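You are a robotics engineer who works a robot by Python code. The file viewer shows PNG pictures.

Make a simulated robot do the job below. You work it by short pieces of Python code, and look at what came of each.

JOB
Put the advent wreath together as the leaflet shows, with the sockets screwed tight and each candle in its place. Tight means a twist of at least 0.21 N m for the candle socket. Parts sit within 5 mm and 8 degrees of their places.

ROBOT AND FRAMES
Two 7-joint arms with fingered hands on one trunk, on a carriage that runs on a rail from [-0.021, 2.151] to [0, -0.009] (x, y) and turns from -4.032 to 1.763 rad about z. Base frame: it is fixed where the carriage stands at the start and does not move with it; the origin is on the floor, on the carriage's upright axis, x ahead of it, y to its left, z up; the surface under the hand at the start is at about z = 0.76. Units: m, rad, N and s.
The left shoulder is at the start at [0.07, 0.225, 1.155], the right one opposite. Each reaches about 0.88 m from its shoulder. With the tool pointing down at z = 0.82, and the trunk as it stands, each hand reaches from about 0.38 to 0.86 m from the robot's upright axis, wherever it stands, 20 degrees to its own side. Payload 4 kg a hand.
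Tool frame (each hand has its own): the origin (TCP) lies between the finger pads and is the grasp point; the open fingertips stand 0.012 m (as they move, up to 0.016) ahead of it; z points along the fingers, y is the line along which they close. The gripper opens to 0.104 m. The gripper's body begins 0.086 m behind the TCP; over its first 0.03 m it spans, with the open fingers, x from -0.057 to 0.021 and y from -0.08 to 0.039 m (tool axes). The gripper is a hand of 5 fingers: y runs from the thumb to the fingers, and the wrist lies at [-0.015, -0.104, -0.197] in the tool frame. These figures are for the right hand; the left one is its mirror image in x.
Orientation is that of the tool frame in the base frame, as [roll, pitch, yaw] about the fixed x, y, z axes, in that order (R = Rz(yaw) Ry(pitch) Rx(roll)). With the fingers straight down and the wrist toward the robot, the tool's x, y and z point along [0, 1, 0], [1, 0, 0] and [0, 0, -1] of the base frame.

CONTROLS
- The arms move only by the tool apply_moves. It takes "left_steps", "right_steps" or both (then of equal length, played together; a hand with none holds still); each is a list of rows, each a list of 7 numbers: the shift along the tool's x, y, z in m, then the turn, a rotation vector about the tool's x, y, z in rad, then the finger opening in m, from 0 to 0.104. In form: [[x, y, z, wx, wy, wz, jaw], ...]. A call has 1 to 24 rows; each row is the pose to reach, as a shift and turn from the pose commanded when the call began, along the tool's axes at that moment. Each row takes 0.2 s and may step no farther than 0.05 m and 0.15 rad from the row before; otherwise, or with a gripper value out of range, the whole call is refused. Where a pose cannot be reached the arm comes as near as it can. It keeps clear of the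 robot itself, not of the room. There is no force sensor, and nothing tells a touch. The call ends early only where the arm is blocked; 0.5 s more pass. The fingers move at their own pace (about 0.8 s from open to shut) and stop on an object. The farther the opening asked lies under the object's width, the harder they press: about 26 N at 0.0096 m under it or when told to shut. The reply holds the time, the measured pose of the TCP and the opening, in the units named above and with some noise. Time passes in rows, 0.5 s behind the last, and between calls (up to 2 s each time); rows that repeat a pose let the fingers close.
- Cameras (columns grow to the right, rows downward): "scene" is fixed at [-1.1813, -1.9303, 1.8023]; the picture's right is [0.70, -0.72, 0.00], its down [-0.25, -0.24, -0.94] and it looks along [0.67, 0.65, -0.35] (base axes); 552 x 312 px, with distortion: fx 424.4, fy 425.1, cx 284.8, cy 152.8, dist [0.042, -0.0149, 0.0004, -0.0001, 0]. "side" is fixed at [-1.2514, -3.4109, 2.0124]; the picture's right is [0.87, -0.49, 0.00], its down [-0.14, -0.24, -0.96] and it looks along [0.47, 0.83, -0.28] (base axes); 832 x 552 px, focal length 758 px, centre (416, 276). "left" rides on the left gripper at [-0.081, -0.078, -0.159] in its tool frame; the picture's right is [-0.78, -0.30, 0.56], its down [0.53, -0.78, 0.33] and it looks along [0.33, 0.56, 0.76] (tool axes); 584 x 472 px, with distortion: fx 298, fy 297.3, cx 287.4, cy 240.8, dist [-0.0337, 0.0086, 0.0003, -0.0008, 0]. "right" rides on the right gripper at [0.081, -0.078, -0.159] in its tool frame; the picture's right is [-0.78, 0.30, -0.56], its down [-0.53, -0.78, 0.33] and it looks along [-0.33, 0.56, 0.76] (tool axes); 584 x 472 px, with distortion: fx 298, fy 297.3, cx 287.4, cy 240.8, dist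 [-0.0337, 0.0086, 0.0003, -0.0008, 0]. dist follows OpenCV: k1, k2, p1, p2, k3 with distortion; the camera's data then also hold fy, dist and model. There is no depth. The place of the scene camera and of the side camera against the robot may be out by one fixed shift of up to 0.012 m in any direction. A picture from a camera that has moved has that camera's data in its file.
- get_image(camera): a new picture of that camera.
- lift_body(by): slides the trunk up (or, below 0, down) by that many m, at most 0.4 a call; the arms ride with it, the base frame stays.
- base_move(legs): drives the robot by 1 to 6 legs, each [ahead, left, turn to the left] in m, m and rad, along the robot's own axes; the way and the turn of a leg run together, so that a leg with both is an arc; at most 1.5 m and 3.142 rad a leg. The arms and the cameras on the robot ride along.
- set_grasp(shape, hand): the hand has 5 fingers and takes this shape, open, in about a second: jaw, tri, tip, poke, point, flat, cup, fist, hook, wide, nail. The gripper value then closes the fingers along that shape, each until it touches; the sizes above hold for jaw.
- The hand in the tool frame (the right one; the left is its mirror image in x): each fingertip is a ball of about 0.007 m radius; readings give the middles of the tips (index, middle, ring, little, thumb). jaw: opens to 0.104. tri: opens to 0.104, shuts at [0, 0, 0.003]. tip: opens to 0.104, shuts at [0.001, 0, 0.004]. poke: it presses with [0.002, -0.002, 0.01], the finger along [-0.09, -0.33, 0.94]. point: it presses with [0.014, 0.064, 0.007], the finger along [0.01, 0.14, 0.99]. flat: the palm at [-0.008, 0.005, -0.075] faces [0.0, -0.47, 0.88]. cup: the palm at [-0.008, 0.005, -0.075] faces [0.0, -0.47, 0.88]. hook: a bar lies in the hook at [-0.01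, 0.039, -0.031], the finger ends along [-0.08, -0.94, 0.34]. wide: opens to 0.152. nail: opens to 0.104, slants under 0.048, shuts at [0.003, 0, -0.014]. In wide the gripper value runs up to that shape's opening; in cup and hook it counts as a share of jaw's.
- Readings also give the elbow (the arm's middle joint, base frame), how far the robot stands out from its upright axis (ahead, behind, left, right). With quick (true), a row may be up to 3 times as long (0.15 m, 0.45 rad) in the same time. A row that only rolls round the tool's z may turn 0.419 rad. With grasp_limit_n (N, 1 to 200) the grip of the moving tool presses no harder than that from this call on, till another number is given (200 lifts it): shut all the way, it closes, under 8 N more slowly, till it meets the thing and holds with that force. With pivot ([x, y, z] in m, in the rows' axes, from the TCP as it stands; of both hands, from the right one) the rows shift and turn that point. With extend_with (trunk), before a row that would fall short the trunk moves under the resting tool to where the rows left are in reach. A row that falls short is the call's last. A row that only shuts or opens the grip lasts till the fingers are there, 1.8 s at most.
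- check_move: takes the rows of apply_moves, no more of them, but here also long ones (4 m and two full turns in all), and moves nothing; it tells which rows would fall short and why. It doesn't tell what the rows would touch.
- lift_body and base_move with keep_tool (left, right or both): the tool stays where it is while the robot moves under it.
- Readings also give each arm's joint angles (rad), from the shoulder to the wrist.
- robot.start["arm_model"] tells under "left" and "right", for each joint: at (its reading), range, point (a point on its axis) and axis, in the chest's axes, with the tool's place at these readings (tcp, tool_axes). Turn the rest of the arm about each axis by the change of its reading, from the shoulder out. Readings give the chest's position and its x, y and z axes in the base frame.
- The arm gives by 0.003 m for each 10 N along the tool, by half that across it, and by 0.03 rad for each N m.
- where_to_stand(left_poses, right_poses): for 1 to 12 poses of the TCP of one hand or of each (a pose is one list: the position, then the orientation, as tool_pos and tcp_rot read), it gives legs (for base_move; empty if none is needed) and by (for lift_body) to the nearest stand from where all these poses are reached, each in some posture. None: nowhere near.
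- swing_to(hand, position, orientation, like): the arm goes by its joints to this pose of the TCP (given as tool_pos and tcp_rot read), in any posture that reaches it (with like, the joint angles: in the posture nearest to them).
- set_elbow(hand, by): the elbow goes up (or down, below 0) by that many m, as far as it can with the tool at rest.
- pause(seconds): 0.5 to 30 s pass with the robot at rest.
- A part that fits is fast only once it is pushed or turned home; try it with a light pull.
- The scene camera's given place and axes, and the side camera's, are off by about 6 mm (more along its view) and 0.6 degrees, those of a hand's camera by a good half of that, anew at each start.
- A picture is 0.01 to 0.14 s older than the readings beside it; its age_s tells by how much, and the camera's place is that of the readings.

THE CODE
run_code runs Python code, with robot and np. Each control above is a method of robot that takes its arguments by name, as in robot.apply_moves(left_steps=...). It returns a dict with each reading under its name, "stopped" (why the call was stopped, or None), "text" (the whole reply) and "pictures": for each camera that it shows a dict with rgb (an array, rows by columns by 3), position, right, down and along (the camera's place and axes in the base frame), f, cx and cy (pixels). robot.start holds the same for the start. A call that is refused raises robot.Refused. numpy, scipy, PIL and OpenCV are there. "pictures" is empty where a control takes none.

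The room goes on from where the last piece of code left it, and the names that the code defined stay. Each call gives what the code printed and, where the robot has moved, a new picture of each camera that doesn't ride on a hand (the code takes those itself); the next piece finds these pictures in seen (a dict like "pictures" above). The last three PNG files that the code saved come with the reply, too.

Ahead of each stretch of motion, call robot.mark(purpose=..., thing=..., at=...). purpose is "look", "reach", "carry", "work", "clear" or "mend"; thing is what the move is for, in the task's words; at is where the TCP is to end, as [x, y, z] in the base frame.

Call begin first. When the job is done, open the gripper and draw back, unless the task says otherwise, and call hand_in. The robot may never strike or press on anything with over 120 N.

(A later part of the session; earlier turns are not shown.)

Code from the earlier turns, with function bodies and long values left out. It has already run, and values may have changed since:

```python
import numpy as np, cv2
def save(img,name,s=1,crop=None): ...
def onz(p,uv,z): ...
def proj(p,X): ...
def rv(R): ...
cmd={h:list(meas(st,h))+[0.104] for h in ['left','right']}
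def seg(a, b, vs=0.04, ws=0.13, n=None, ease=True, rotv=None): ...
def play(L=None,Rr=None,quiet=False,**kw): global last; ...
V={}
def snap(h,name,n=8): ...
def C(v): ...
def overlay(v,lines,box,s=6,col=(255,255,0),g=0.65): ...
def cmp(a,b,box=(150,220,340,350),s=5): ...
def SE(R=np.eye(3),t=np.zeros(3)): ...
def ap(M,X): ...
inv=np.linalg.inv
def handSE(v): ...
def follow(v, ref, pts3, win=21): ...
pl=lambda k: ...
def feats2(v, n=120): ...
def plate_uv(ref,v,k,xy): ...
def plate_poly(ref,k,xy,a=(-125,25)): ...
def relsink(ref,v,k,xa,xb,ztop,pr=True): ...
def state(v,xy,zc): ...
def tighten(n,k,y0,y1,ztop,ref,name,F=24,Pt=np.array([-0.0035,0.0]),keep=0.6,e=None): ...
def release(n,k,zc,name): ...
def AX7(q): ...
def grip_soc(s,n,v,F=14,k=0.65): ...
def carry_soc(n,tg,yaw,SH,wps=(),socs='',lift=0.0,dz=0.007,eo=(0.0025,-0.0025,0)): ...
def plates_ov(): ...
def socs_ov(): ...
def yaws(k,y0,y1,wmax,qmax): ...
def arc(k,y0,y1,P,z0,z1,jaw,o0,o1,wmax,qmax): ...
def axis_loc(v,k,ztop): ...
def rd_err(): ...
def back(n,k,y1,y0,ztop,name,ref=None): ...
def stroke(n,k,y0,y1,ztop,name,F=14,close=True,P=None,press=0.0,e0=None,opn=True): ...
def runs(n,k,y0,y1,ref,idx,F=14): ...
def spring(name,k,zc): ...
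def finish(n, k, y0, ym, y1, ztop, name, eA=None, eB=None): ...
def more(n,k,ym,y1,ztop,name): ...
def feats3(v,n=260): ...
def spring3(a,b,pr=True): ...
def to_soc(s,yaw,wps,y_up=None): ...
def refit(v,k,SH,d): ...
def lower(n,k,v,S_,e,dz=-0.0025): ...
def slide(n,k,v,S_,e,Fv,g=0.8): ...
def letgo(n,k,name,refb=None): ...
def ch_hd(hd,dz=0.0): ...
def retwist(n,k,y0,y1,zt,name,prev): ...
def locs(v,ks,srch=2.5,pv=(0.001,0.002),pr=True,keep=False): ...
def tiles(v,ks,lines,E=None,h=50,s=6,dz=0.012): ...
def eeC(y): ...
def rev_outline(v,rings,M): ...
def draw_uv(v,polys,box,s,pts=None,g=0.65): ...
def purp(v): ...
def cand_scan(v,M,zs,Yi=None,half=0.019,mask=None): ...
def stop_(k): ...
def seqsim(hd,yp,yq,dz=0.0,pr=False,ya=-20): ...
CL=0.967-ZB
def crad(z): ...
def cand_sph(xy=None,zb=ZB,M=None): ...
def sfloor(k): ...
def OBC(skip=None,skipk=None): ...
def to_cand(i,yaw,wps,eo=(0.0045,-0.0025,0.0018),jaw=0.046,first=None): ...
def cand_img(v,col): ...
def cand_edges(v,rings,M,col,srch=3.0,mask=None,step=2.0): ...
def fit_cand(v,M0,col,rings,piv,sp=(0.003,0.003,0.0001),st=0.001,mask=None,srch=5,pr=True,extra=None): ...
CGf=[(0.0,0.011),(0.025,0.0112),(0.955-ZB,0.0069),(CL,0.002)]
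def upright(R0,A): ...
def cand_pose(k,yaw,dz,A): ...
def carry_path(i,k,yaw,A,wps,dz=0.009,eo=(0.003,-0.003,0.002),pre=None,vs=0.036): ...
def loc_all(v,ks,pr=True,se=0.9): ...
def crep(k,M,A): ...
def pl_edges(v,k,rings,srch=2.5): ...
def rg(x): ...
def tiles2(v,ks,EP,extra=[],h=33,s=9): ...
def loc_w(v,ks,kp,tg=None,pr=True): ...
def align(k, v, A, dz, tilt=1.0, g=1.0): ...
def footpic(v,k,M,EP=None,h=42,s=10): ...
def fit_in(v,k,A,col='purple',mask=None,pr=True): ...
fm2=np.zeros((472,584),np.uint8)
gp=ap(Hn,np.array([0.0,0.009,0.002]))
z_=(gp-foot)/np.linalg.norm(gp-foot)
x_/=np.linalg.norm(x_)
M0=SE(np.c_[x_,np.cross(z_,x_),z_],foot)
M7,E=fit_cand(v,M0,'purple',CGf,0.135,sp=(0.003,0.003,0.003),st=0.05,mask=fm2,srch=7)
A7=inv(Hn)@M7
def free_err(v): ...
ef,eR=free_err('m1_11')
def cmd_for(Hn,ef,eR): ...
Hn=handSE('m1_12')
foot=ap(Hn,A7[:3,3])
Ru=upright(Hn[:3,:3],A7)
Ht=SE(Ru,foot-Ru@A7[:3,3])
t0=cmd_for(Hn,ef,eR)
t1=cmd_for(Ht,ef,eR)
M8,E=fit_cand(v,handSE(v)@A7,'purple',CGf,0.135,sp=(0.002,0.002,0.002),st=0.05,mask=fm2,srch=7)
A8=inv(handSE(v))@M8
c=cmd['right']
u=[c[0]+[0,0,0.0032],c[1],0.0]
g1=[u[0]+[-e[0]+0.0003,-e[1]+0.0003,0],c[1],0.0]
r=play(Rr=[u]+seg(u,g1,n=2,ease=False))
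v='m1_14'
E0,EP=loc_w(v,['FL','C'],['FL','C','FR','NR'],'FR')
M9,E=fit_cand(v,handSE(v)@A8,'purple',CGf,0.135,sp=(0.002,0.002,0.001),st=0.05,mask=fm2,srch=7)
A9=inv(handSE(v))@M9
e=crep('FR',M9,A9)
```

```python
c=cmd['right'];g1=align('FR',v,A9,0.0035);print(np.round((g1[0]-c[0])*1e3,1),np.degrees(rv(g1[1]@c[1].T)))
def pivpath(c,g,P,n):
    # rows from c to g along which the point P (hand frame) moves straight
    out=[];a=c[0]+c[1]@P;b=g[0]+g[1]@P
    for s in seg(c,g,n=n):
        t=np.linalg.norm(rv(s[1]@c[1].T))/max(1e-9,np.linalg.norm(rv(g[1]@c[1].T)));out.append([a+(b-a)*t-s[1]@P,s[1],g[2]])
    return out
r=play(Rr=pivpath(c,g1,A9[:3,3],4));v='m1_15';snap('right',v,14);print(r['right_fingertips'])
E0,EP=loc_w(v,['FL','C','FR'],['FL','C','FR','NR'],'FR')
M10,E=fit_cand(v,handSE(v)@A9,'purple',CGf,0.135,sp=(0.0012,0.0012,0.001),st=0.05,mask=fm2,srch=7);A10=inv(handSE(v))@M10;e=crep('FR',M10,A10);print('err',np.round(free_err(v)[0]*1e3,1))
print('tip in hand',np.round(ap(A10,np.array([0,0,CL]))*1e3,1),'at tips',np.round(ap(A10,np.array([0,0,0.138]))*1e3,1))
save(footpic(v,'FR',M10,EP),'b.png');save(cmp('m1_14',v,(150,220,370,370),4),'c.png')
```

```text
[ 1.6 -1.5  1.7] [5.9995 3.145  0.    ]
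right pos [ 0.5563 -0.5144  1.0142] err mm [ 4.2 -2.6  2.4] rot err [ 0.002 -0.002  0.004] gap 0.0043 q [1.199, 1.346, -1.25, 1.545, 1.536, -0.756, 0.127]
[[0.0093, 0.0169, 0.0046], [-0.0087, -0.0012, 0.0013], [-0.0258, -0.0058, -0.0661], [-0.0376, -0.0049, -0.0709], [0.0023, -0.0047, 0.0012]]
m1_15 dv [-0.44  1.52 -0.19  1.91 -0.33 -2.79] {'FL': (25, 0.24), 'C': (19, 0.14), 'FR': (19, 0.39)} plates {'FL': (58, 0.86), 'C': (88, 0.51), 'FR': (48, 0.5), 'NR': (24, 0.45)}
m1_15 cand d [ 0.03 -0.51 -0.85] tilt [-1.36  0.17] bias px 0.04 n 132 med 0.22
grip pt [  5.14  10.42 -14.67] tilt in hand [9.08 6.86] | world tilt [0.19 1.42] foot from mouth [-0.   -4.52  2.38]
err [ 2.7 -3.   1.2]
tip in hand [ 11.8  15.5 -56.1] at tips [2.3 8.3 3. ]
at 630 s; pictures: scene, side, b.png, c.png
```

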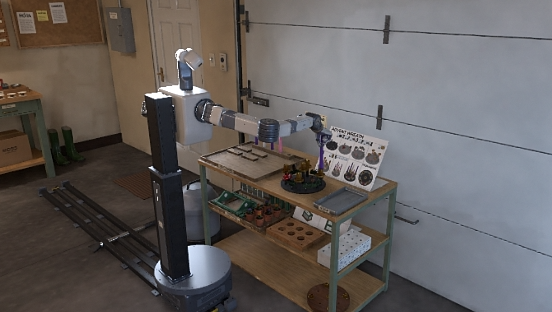

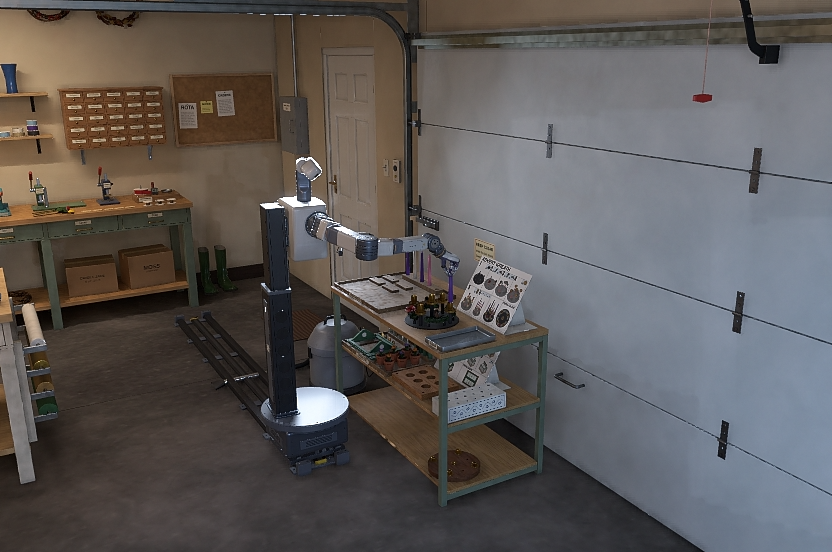

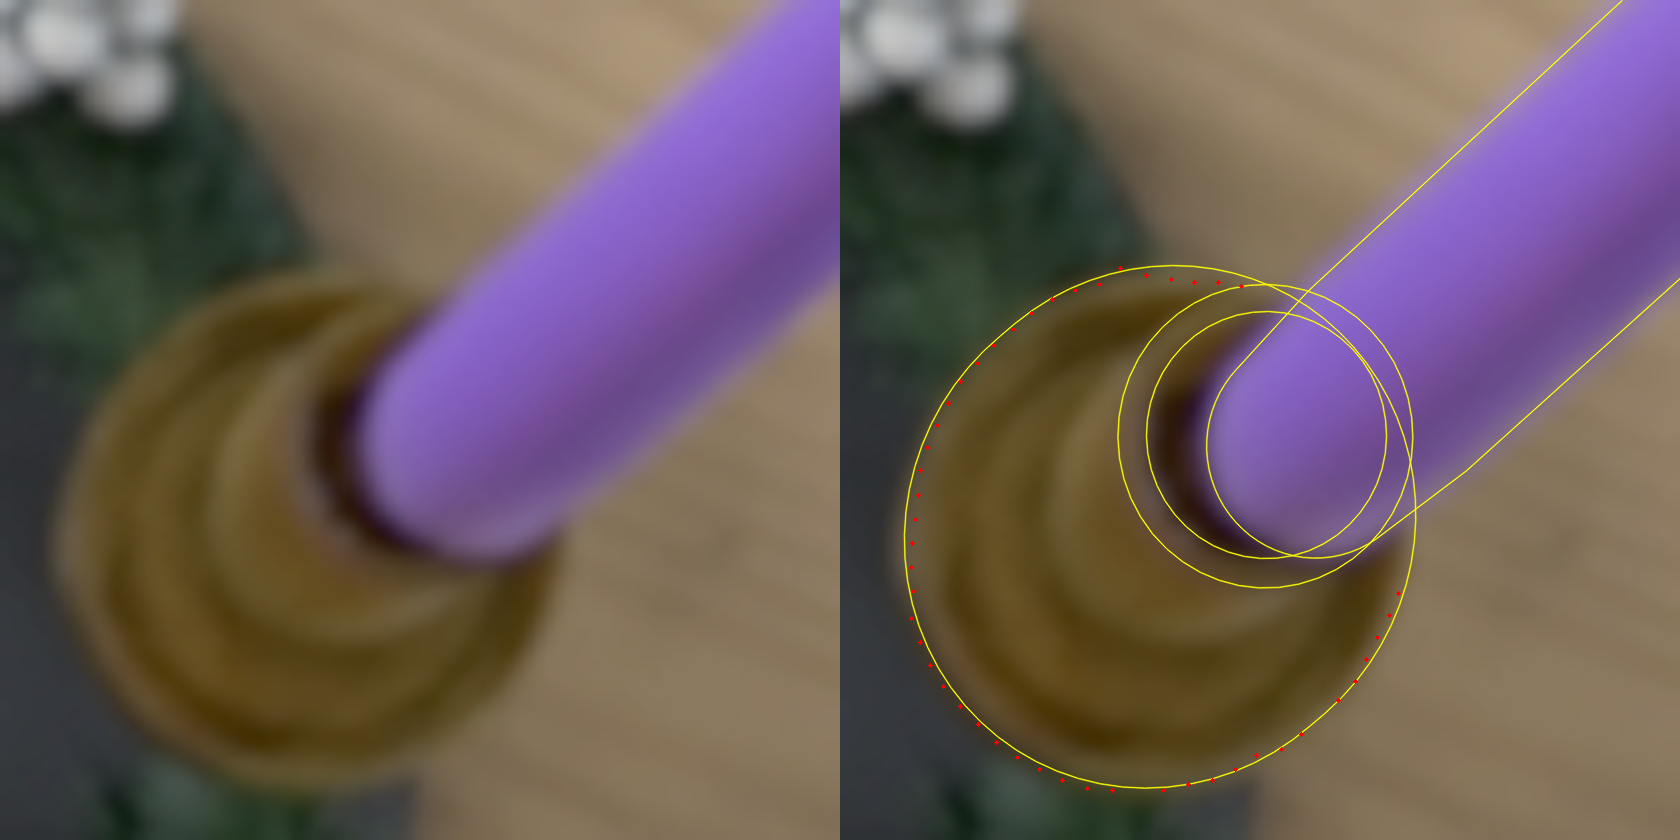

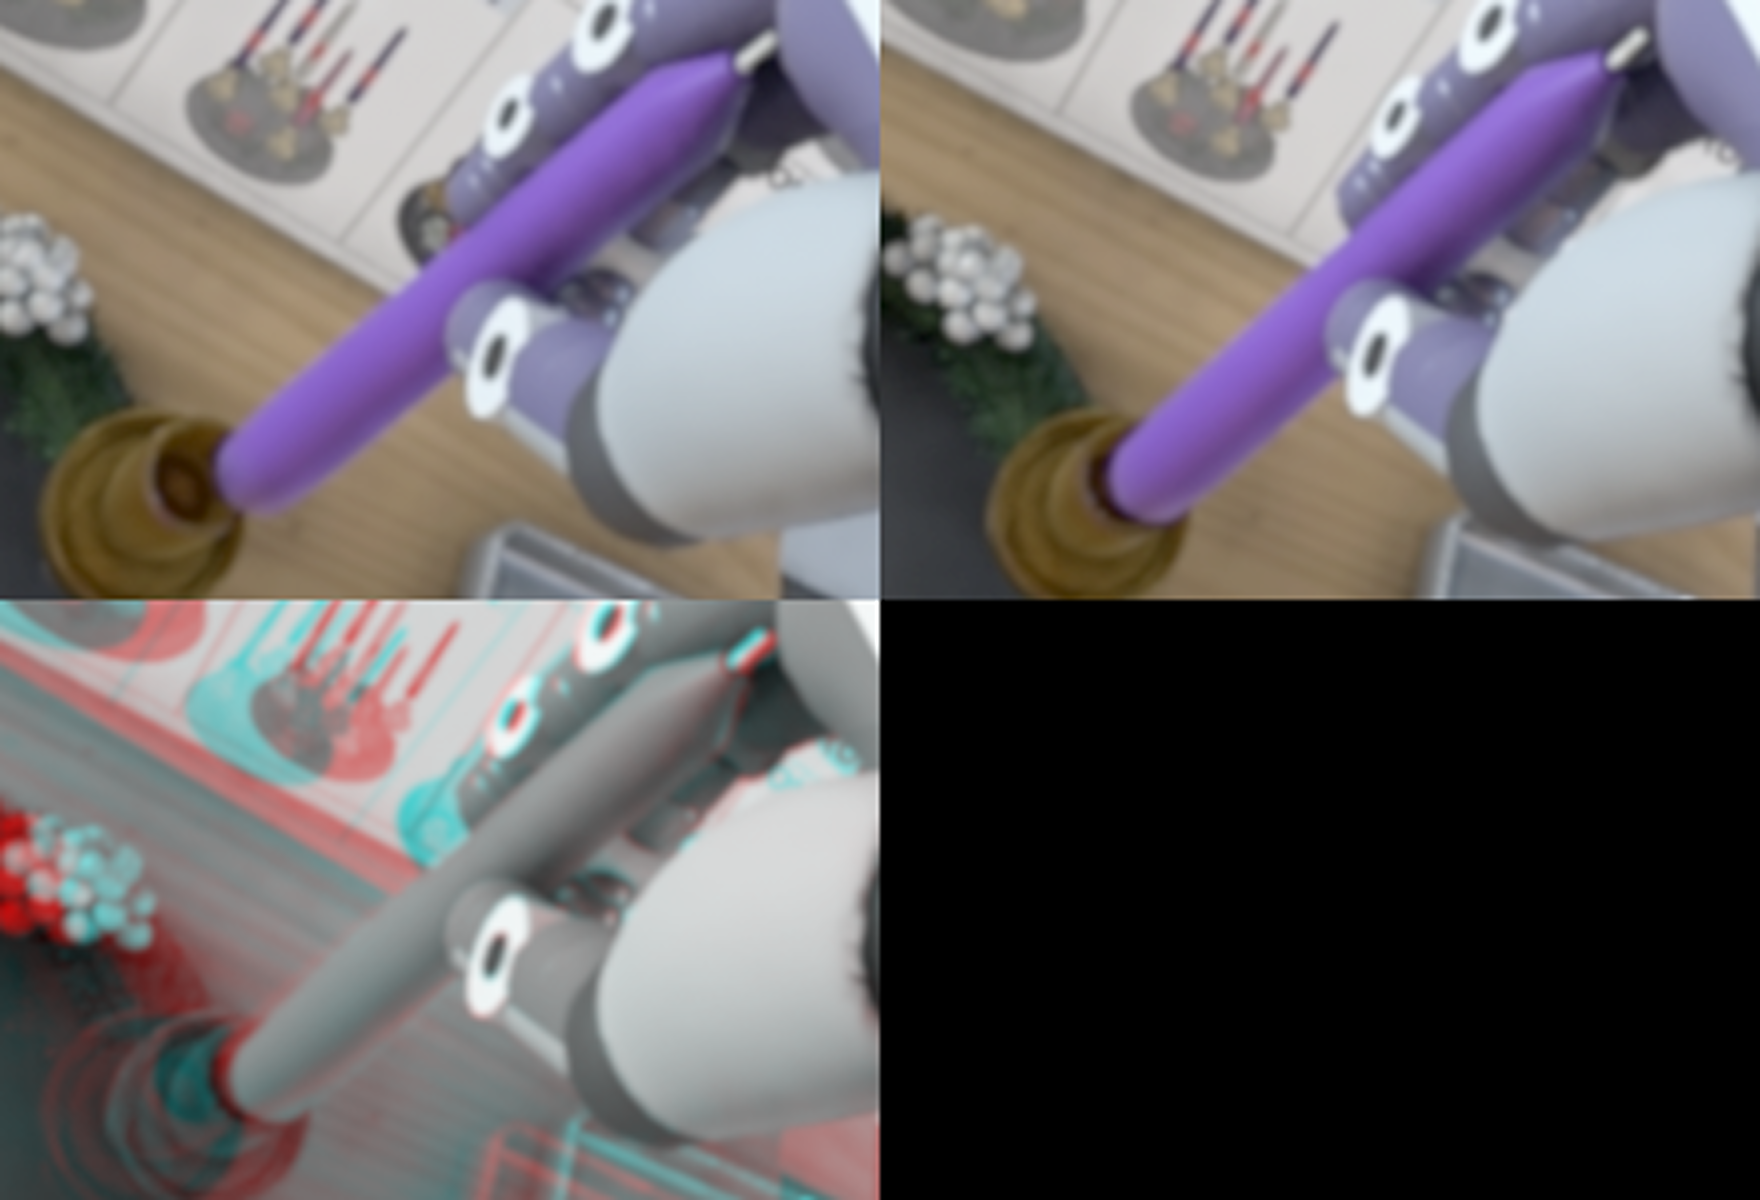

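```python
c=cmd['right'];g1=align('FR',v,A10,0.002,g=1.08);g2=[g1[0]+[0,0,-0.006],g1[1],0.0]
Fv=sum(feats2(v),[]);r=play(Rr=pivpath(c,g1,A10[:3,3],2)+seg(g1,g2,n=2,ease=False));w='m1_16';snap('right',w,14);print(r['right_fingertips'])
follow(w,v,Fv);print('err',np.round(free_err(w)[0]*1e3,1));e=crep('FR',handSE(w)@A10,A10)
save(footpic(w,'FR',handSE(w)@A10),'b.png');save(cmp(v,w,(150,220,370,370),4),'c.png')
```

```text
right pos [ 0.554  -0.5131  1.0094] err mm [ 2.3 -2.7  4. ] rot err [-0.002 -0.005  0.004] gap 0.0054 q [1.18, 1.349, -1.248, 1.543, 1.564, -0.73, 0.115]
[[0.0107, 0.0163, 0.0048], [-0.0093, -0.001, 0.0001], [-0.0258, -0.0058, -0.0661], [-0.0376, -0.0049, -0.0709], [0.0016, -0.0052, 0.0006]]
m1_16 n 99 d [ 0.6  -1.07  0.87 -0.35 -1.37  1.94] med res 0.06
err [ 2.  -2.3  3.5]
grip pt [  5.14  10.42 -14.67] tilt in hand [9.08 6.86] | world tilt [-0.18  0.26] foot from mouth [-0.23  0.42 -1.63]
at 631 s; pictures: scene, side, b.png, c.png
```

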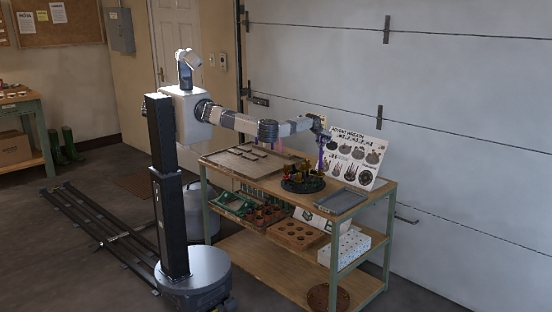

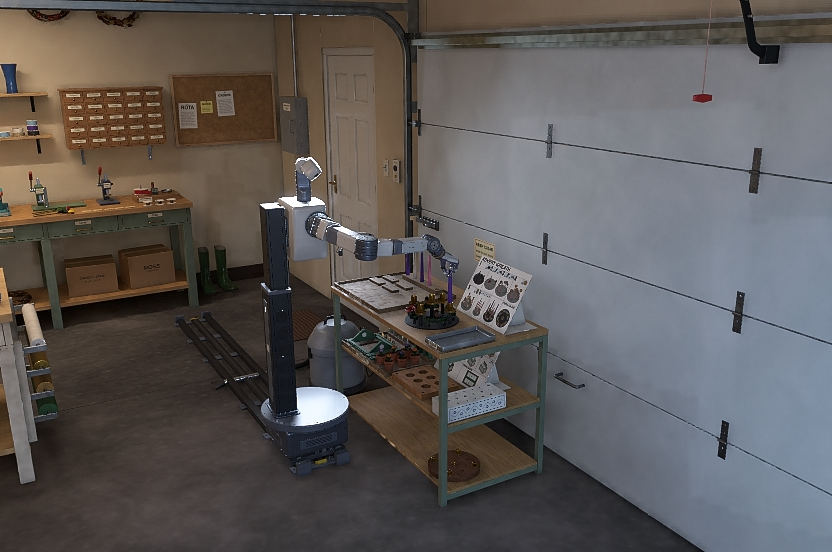

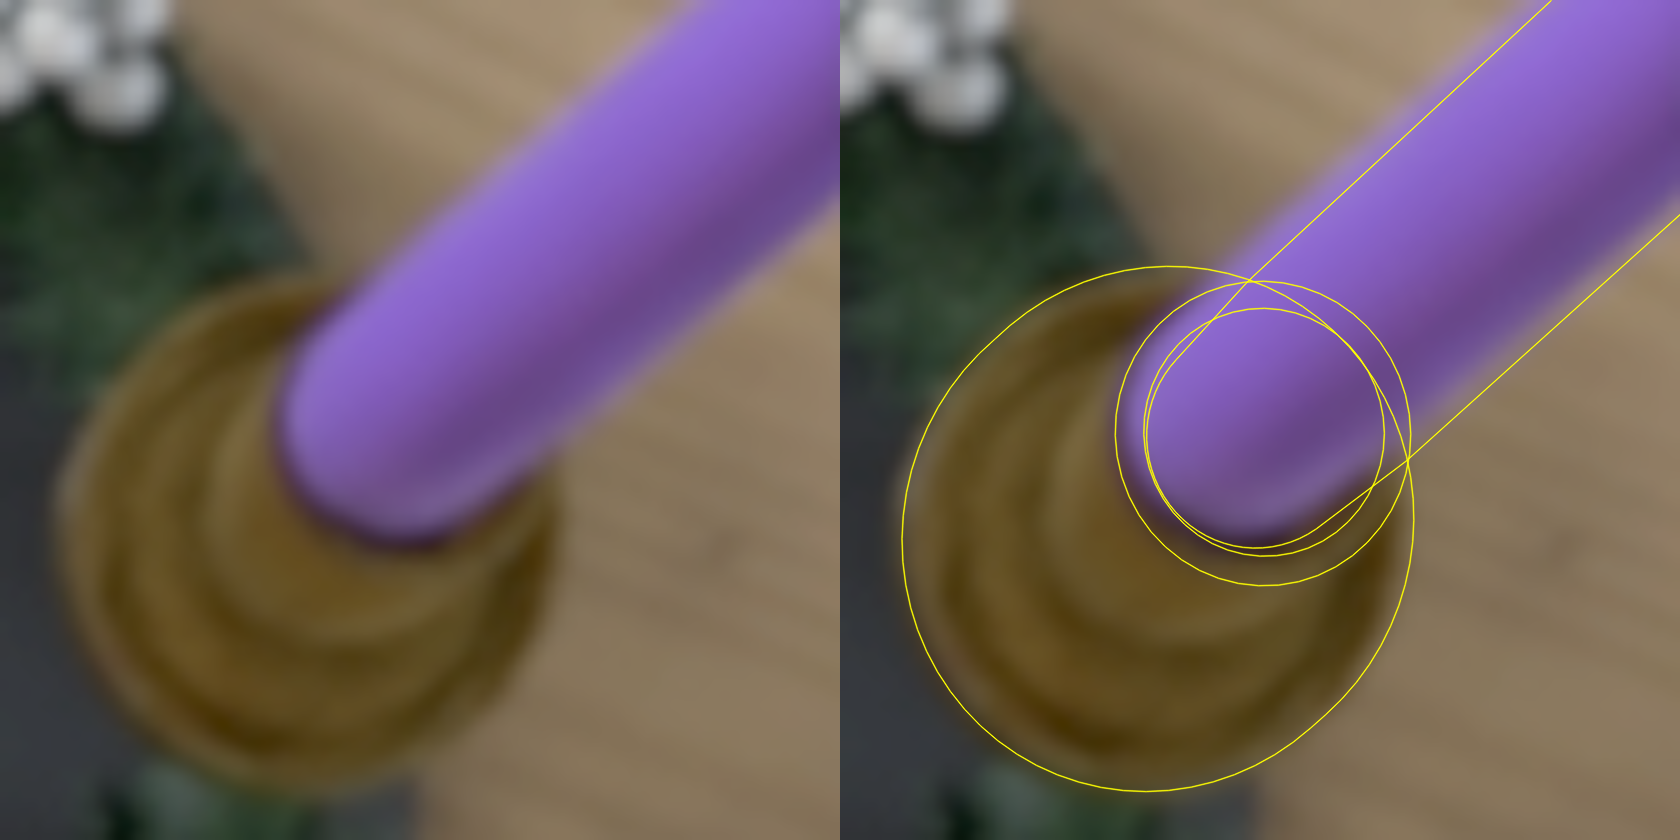

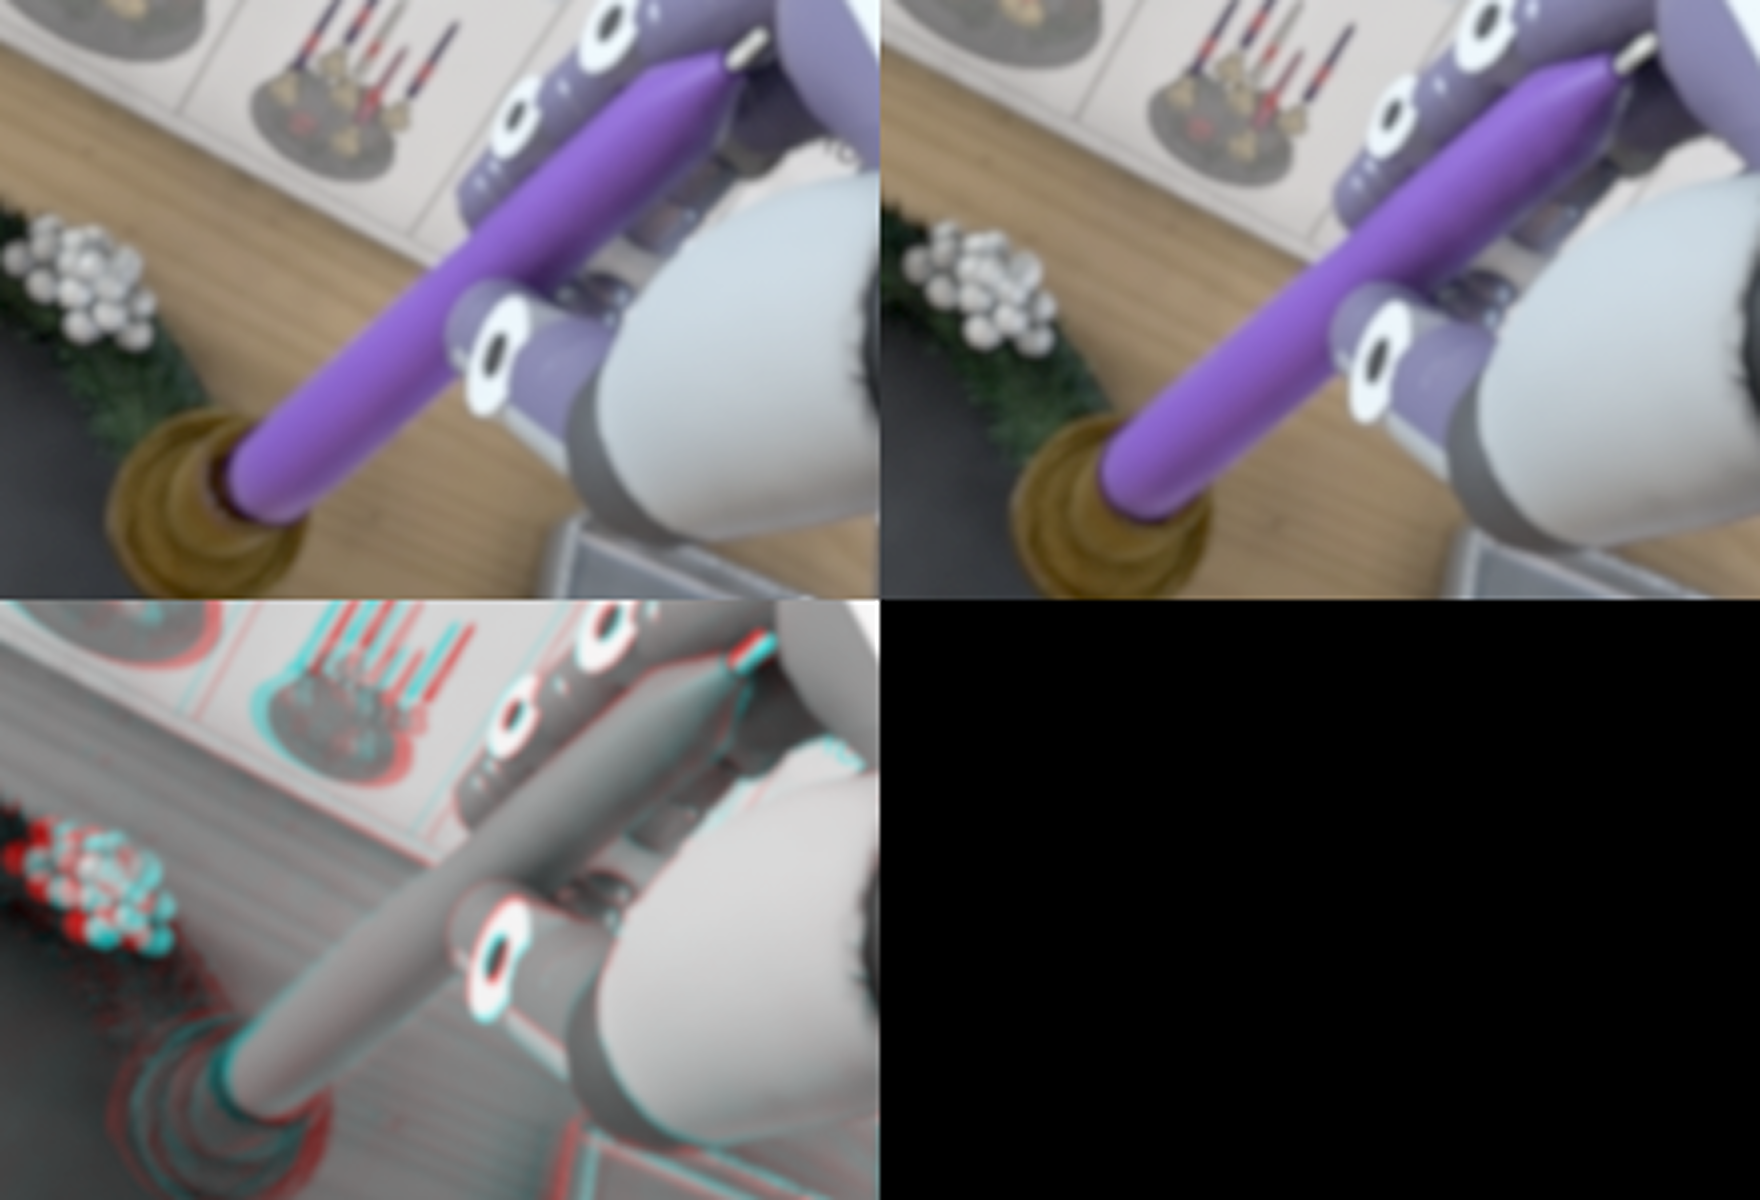

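```python
v='m1_16';M11,E=fit_cand(v,handSE(v)@A10,'purple',CGf,0.135,sp=(0.0012,0.0012,0.001),st=0.05,mask=fm2,srch=5,extra=lambda M:[(M[2,3]-stop_('FR')+0.0007)/0.0004]);A11=inv(handSE(v))@M11;e=crep('FR',M11,A11)
c=cmd['right'];u=[c[0]+[0,0,0.0018],c[1],0.0];g1=[u[0]+[-1.25*e[0],-1.25*e[1],0],c[1],0.0];g2=[g1[0]+[0,0,-0.004],c[1],0.0]
r=play(Rr=[u]+seg(u,g1,n=2,ease=False)+seg(g1,g2,n=2,ease=False));w='m1_17';snap('right',w,14);print(r['right_fingertips'])
follow(w,'m1_15',Fv);print('err',np.round(free_err(w)[0]*1e3,1));e=crep('FR',handSE(w)@A11,A11)
save(footpic(w,'FR',handSE(w)@A11),'b.png');save(cmp(v,w,(150,220,370,370),4),'c.png')
```

```text
m1_16 cand d [-0.33  0.19  0.61] tilt [ 0.99 -0.2 ] bias px 0.13 n 137 med 0.24
grip pt [  5.06  10.1  -15.34] tilt in hand [8.1  6.68] | world tilt [-0.38 -0.73] foot from mouth [-0.11  2.94 -1.01]
right pos [ 0.5558 -0.5175  1.0053] err mm [ 4.  -3.4  2.1] rot err [-0.002 -0.001  0.003] gap 0.0048 q [1.175, 1.344, -1.248, 1.524, 1.576, -0.728, 0.093]
[[0.0109, 0.0151, 0.0049], [-0.0089, 0.0002, 0.0013], [-0.0258, -0.0058, -0.0661], [-0.0376, -0.0049, -0.0709], [0.0016, -0.0052, 0.0006]]
m1_17 n 100 d [ 1.09 -1.55 -0.27 -1.41 -2.53  1.3 ] med res 0.08
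err [ 3.6 -2.4  1.2]
grip pt [  5.06  10.1  -15.34] tilt in hand [8.1  6.68] | world tilt [-0.14 -0.75] foot from mouth [ 1.02 -0.77 -5.56]
at 633 s; pictures: scene, side, b.png, c.png
```

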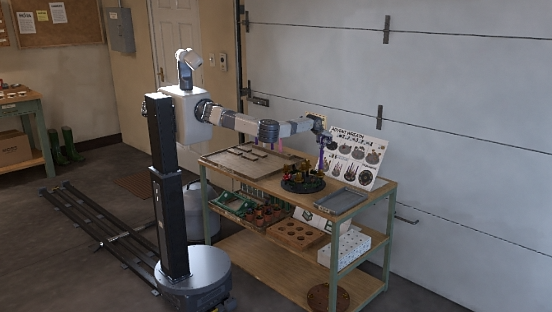

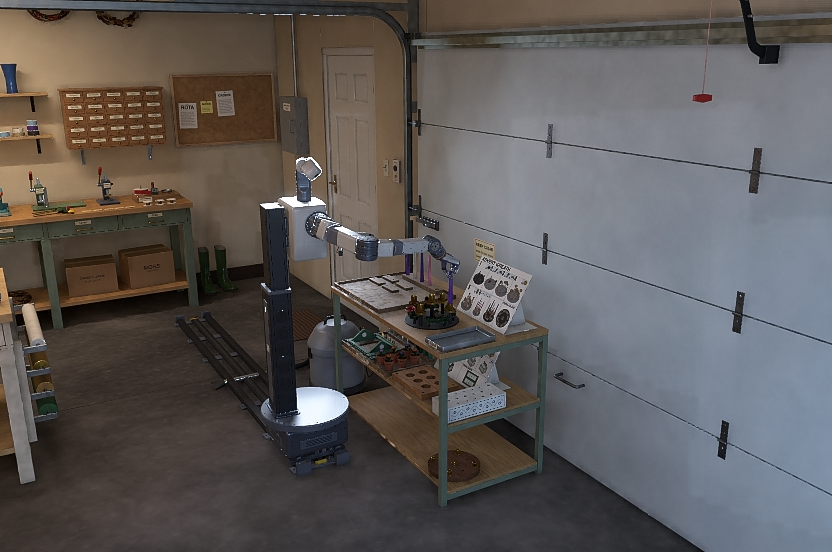

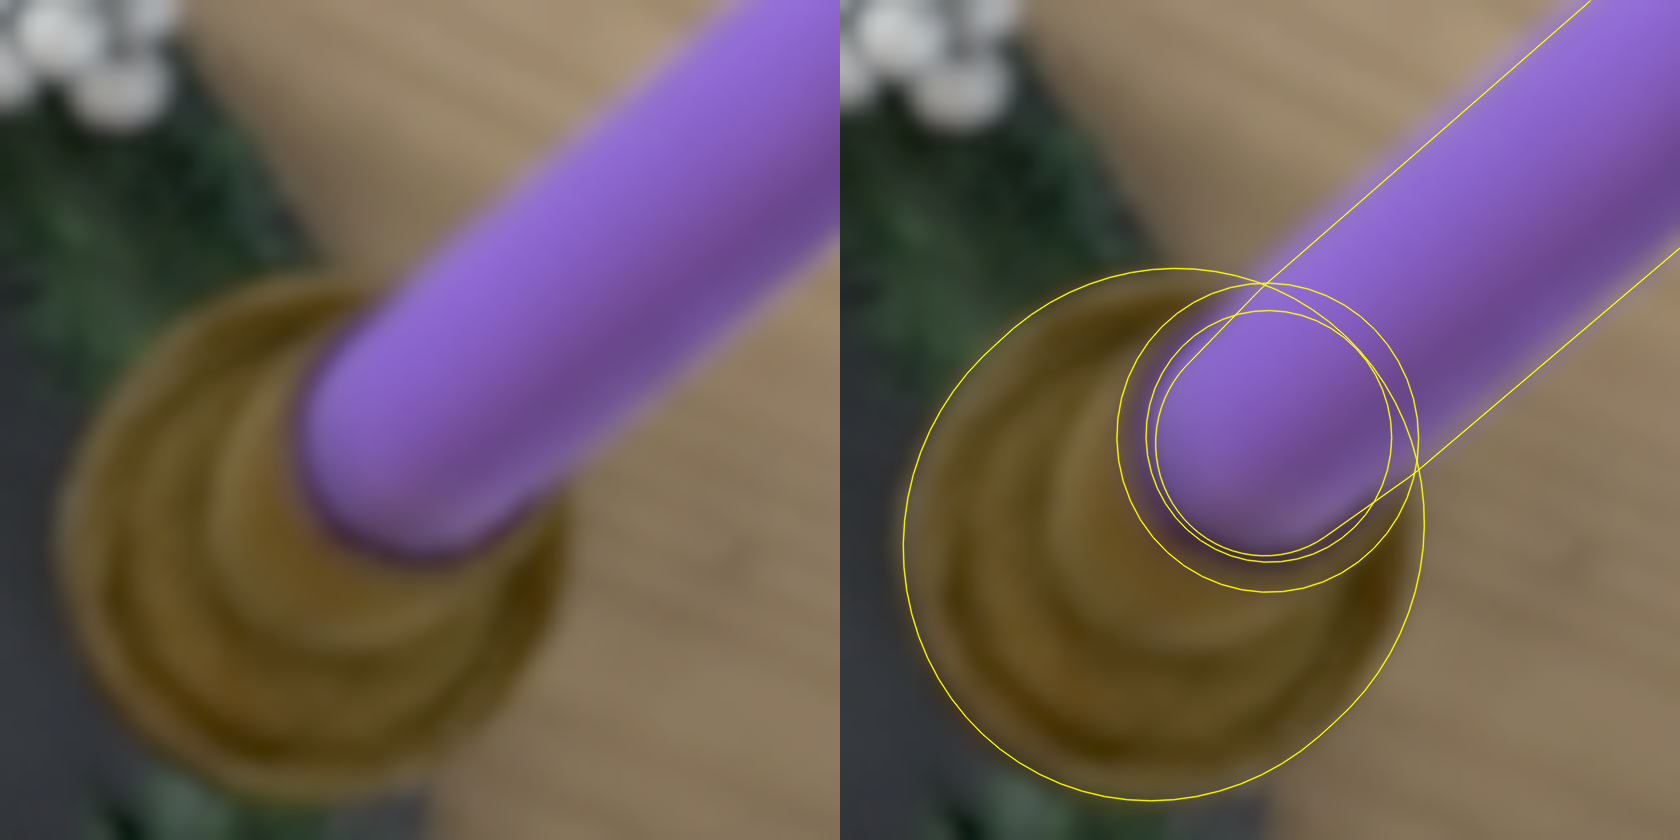

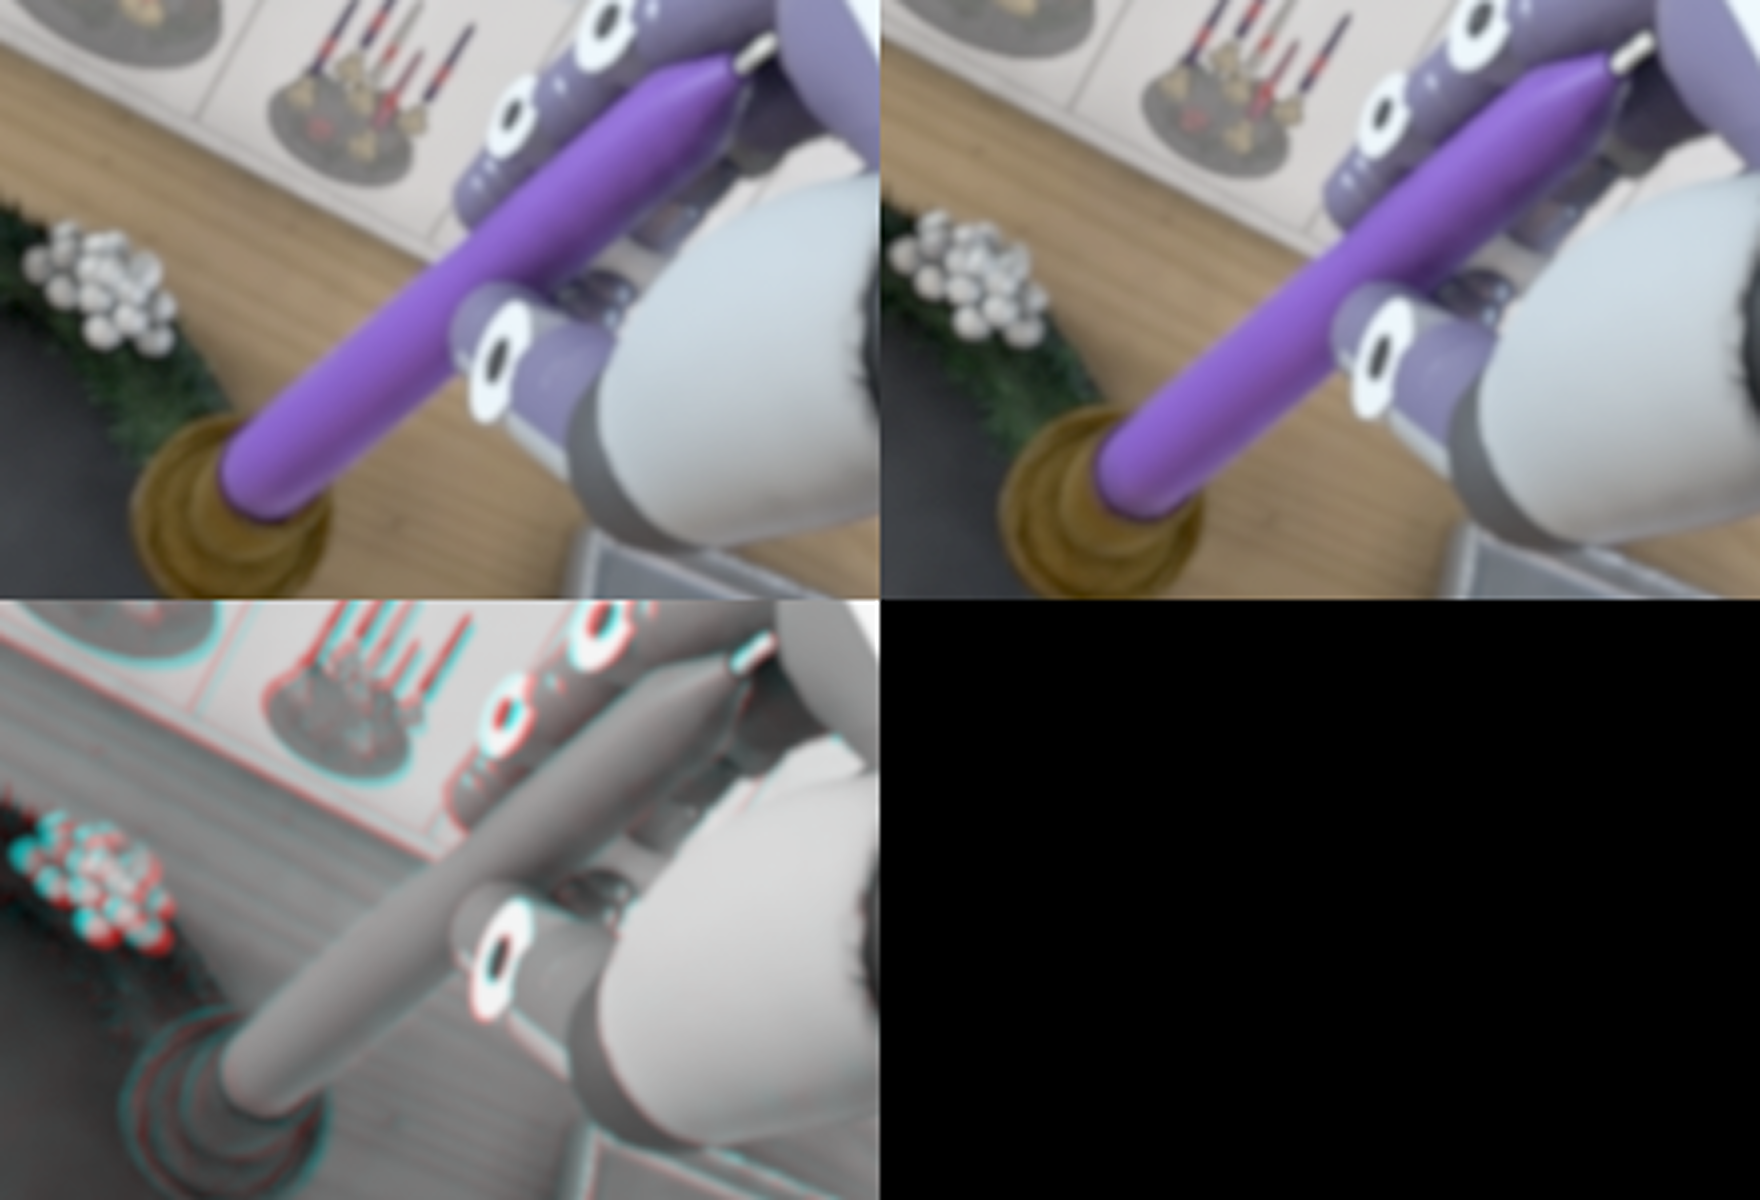

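```python
robot.mark(purpose='work',thing='press the purple candle home in the far-right socket',at=[0.555,-0.515,0.986])
c=cmd['right'];g1=[c[0]+[-0.0007,0.0024,-0.004],c[1],0.0];g2=[g1[0]+[0,0,-0.015],c[1],0.0];g3=[g2[0]+[-0.0003,-0.0012,-0.0065],c[1],0.0]
r=play(Rr=[g1]+seg(g1,g2,n=3,ease=False)+seg(g2,g3,n=2,ease=False));w='m1_18';snap('right',w,14);print(r['right_fingertips'])
follow(w,'m1_15',Fv);print('err',np.round(free_err(w)[0]*1e3,1));e=crep('FR',handSE(w)@A11,A11);fit_in(w,'FR',A11,mask=fm2)
save(cmp('m1_17',w,(150,220,370,370),4),'c.png')
```

```text
right pos [ 0.5544 -0.5154  0.9853] err mm [ 3.6 -2.5  7.6] rot err [-0.003 -0.009  0.004] gap 0.0048 q [1.131, 1.337, -1.258, 1.518, 1.569, -0.668, 0.091]
[[0.0112, 0.0156, 0.0049], [-0.0085, -0.0013, 0.0005], [-0.0258, -0.0058, -0.0661], [-0.0376, -0.0049, -0.0709], [0.0016, -0.0052, 0.0006]]
m1_18 n 101 d [ 0.1  -1.17  1.31 -1.71 -4.13  0.32] med res 0.13
err [ 4.1 -1.8  7.7]
grip pt [  5.06  10.1  -15.34] tilt in hand [8.1  6.68] | world tilt [-0.48 -0.7 ] foot from mouth [  1.34   0.96 -24.58]
m1_18 across: mouth -0.51 grip 0.00 tip 0.17  tip along view (if z fixed) 0.64  hand [ -8.05  -3.44 -14.67] hand across -6.64 cmd [-12.1  -1.7 -22.3] tip px [330.52 234.93]
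at 634 s; pictures: scene, side, c.png
```

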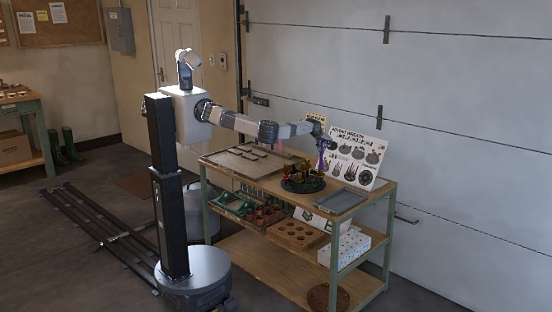

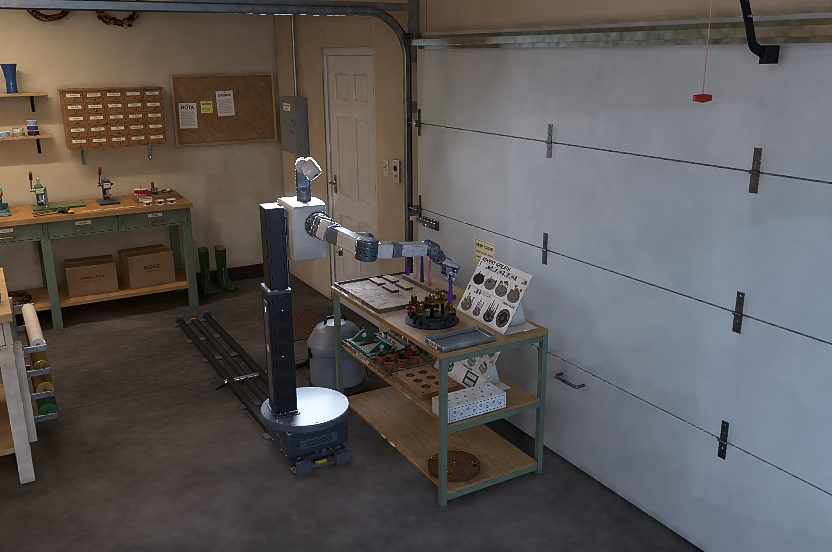

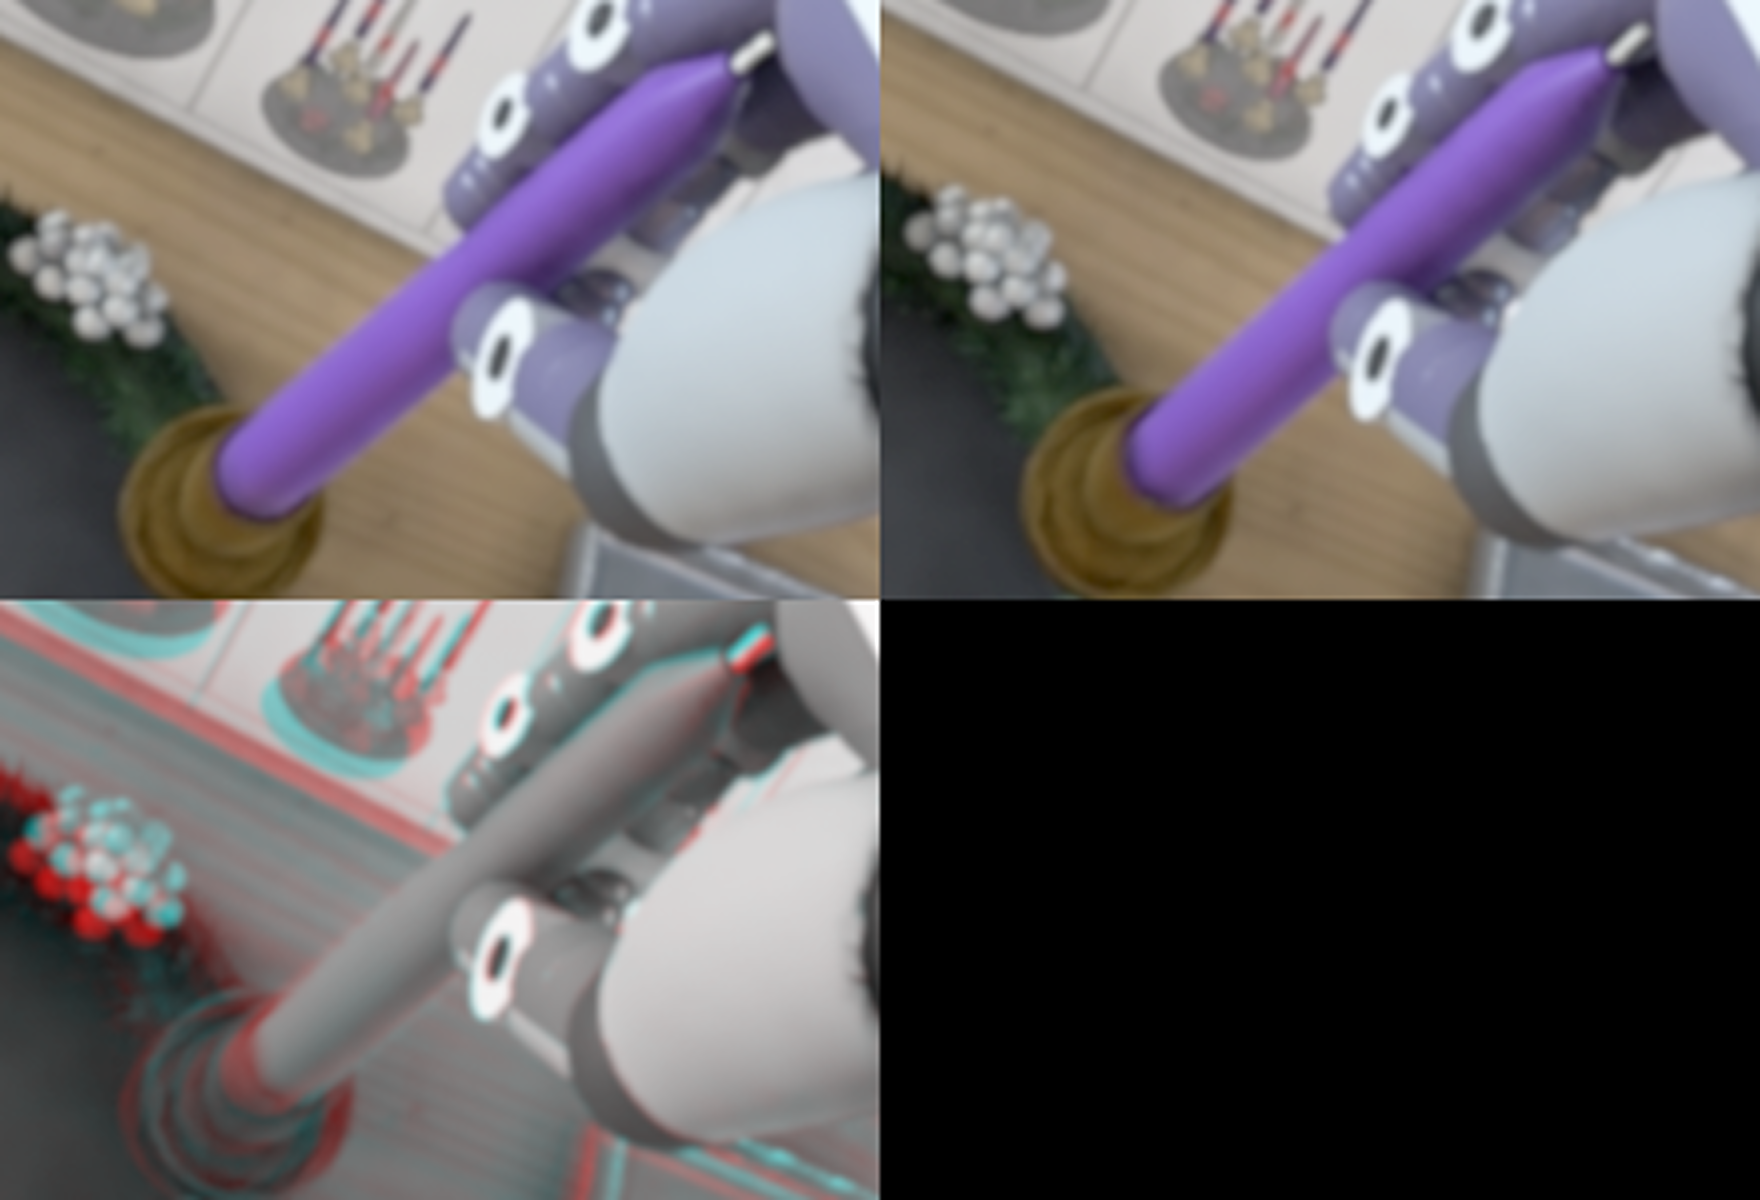

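```python
c=cmd['right'];g3=[c[0]+[-0.0003,-0.0008,-0.0045],c[1],0.0]
r=play(Rr=seg(c,g3,n=2,ease=False));w='m1_19';snap('right',w,14);print(r['right_fingertips'])
follow(w,'m1_15',Fv);print('err',np.round(free_err(w)[0]*1e3,1));e=crep('FR',handSE(w)@A11,A11);fit_in(w,'FR',A11,mask=fm2)
save(cmp('m1_18',w,(150,220,370,370),4),'c.png')
```

```text
right pos [ 0.5539 -0.5152  0.9842] err mm [ 3.4 -1.5 11. ] rot err [-0.003 -0.018  0.004] gap 0.005 q [1.124, 1.339, -1.257, 1.518, 1.573, -0.654, 0.087]
[[0.0109, 0.0162, 0.0052], [-0.0087, 0.0002, 0.001], [-0.0258, -0.0058, -0.0661], [-0.0376, -0.0049, -0.0709], [0.0016, -0.0052, 0.0006]]
m1_19 n 99 d [ 0.8  -1.67  0.81 -1.29 -2.75  0.14] med res 0.13
err [ 4.2 -1.  11.3]
grip pt [  5.06  10.1  -15.34] tilt in hand [8.1  6.68] | world tilt [-0.95 -0.71] foot from mouth [  2.27   0.92 -25.37]
m1_19 across: mouth -0.17 grip 0.00 tip 0.06  tip along view (if z fixed) 0.71  hand [ -8.25  -3.52 -15.54] hand across -6.75 cmd [-12.4  -2.5 -26.8] tip px [331.64 233.15]
at 635 s; pictures: scene, side, c.png
```

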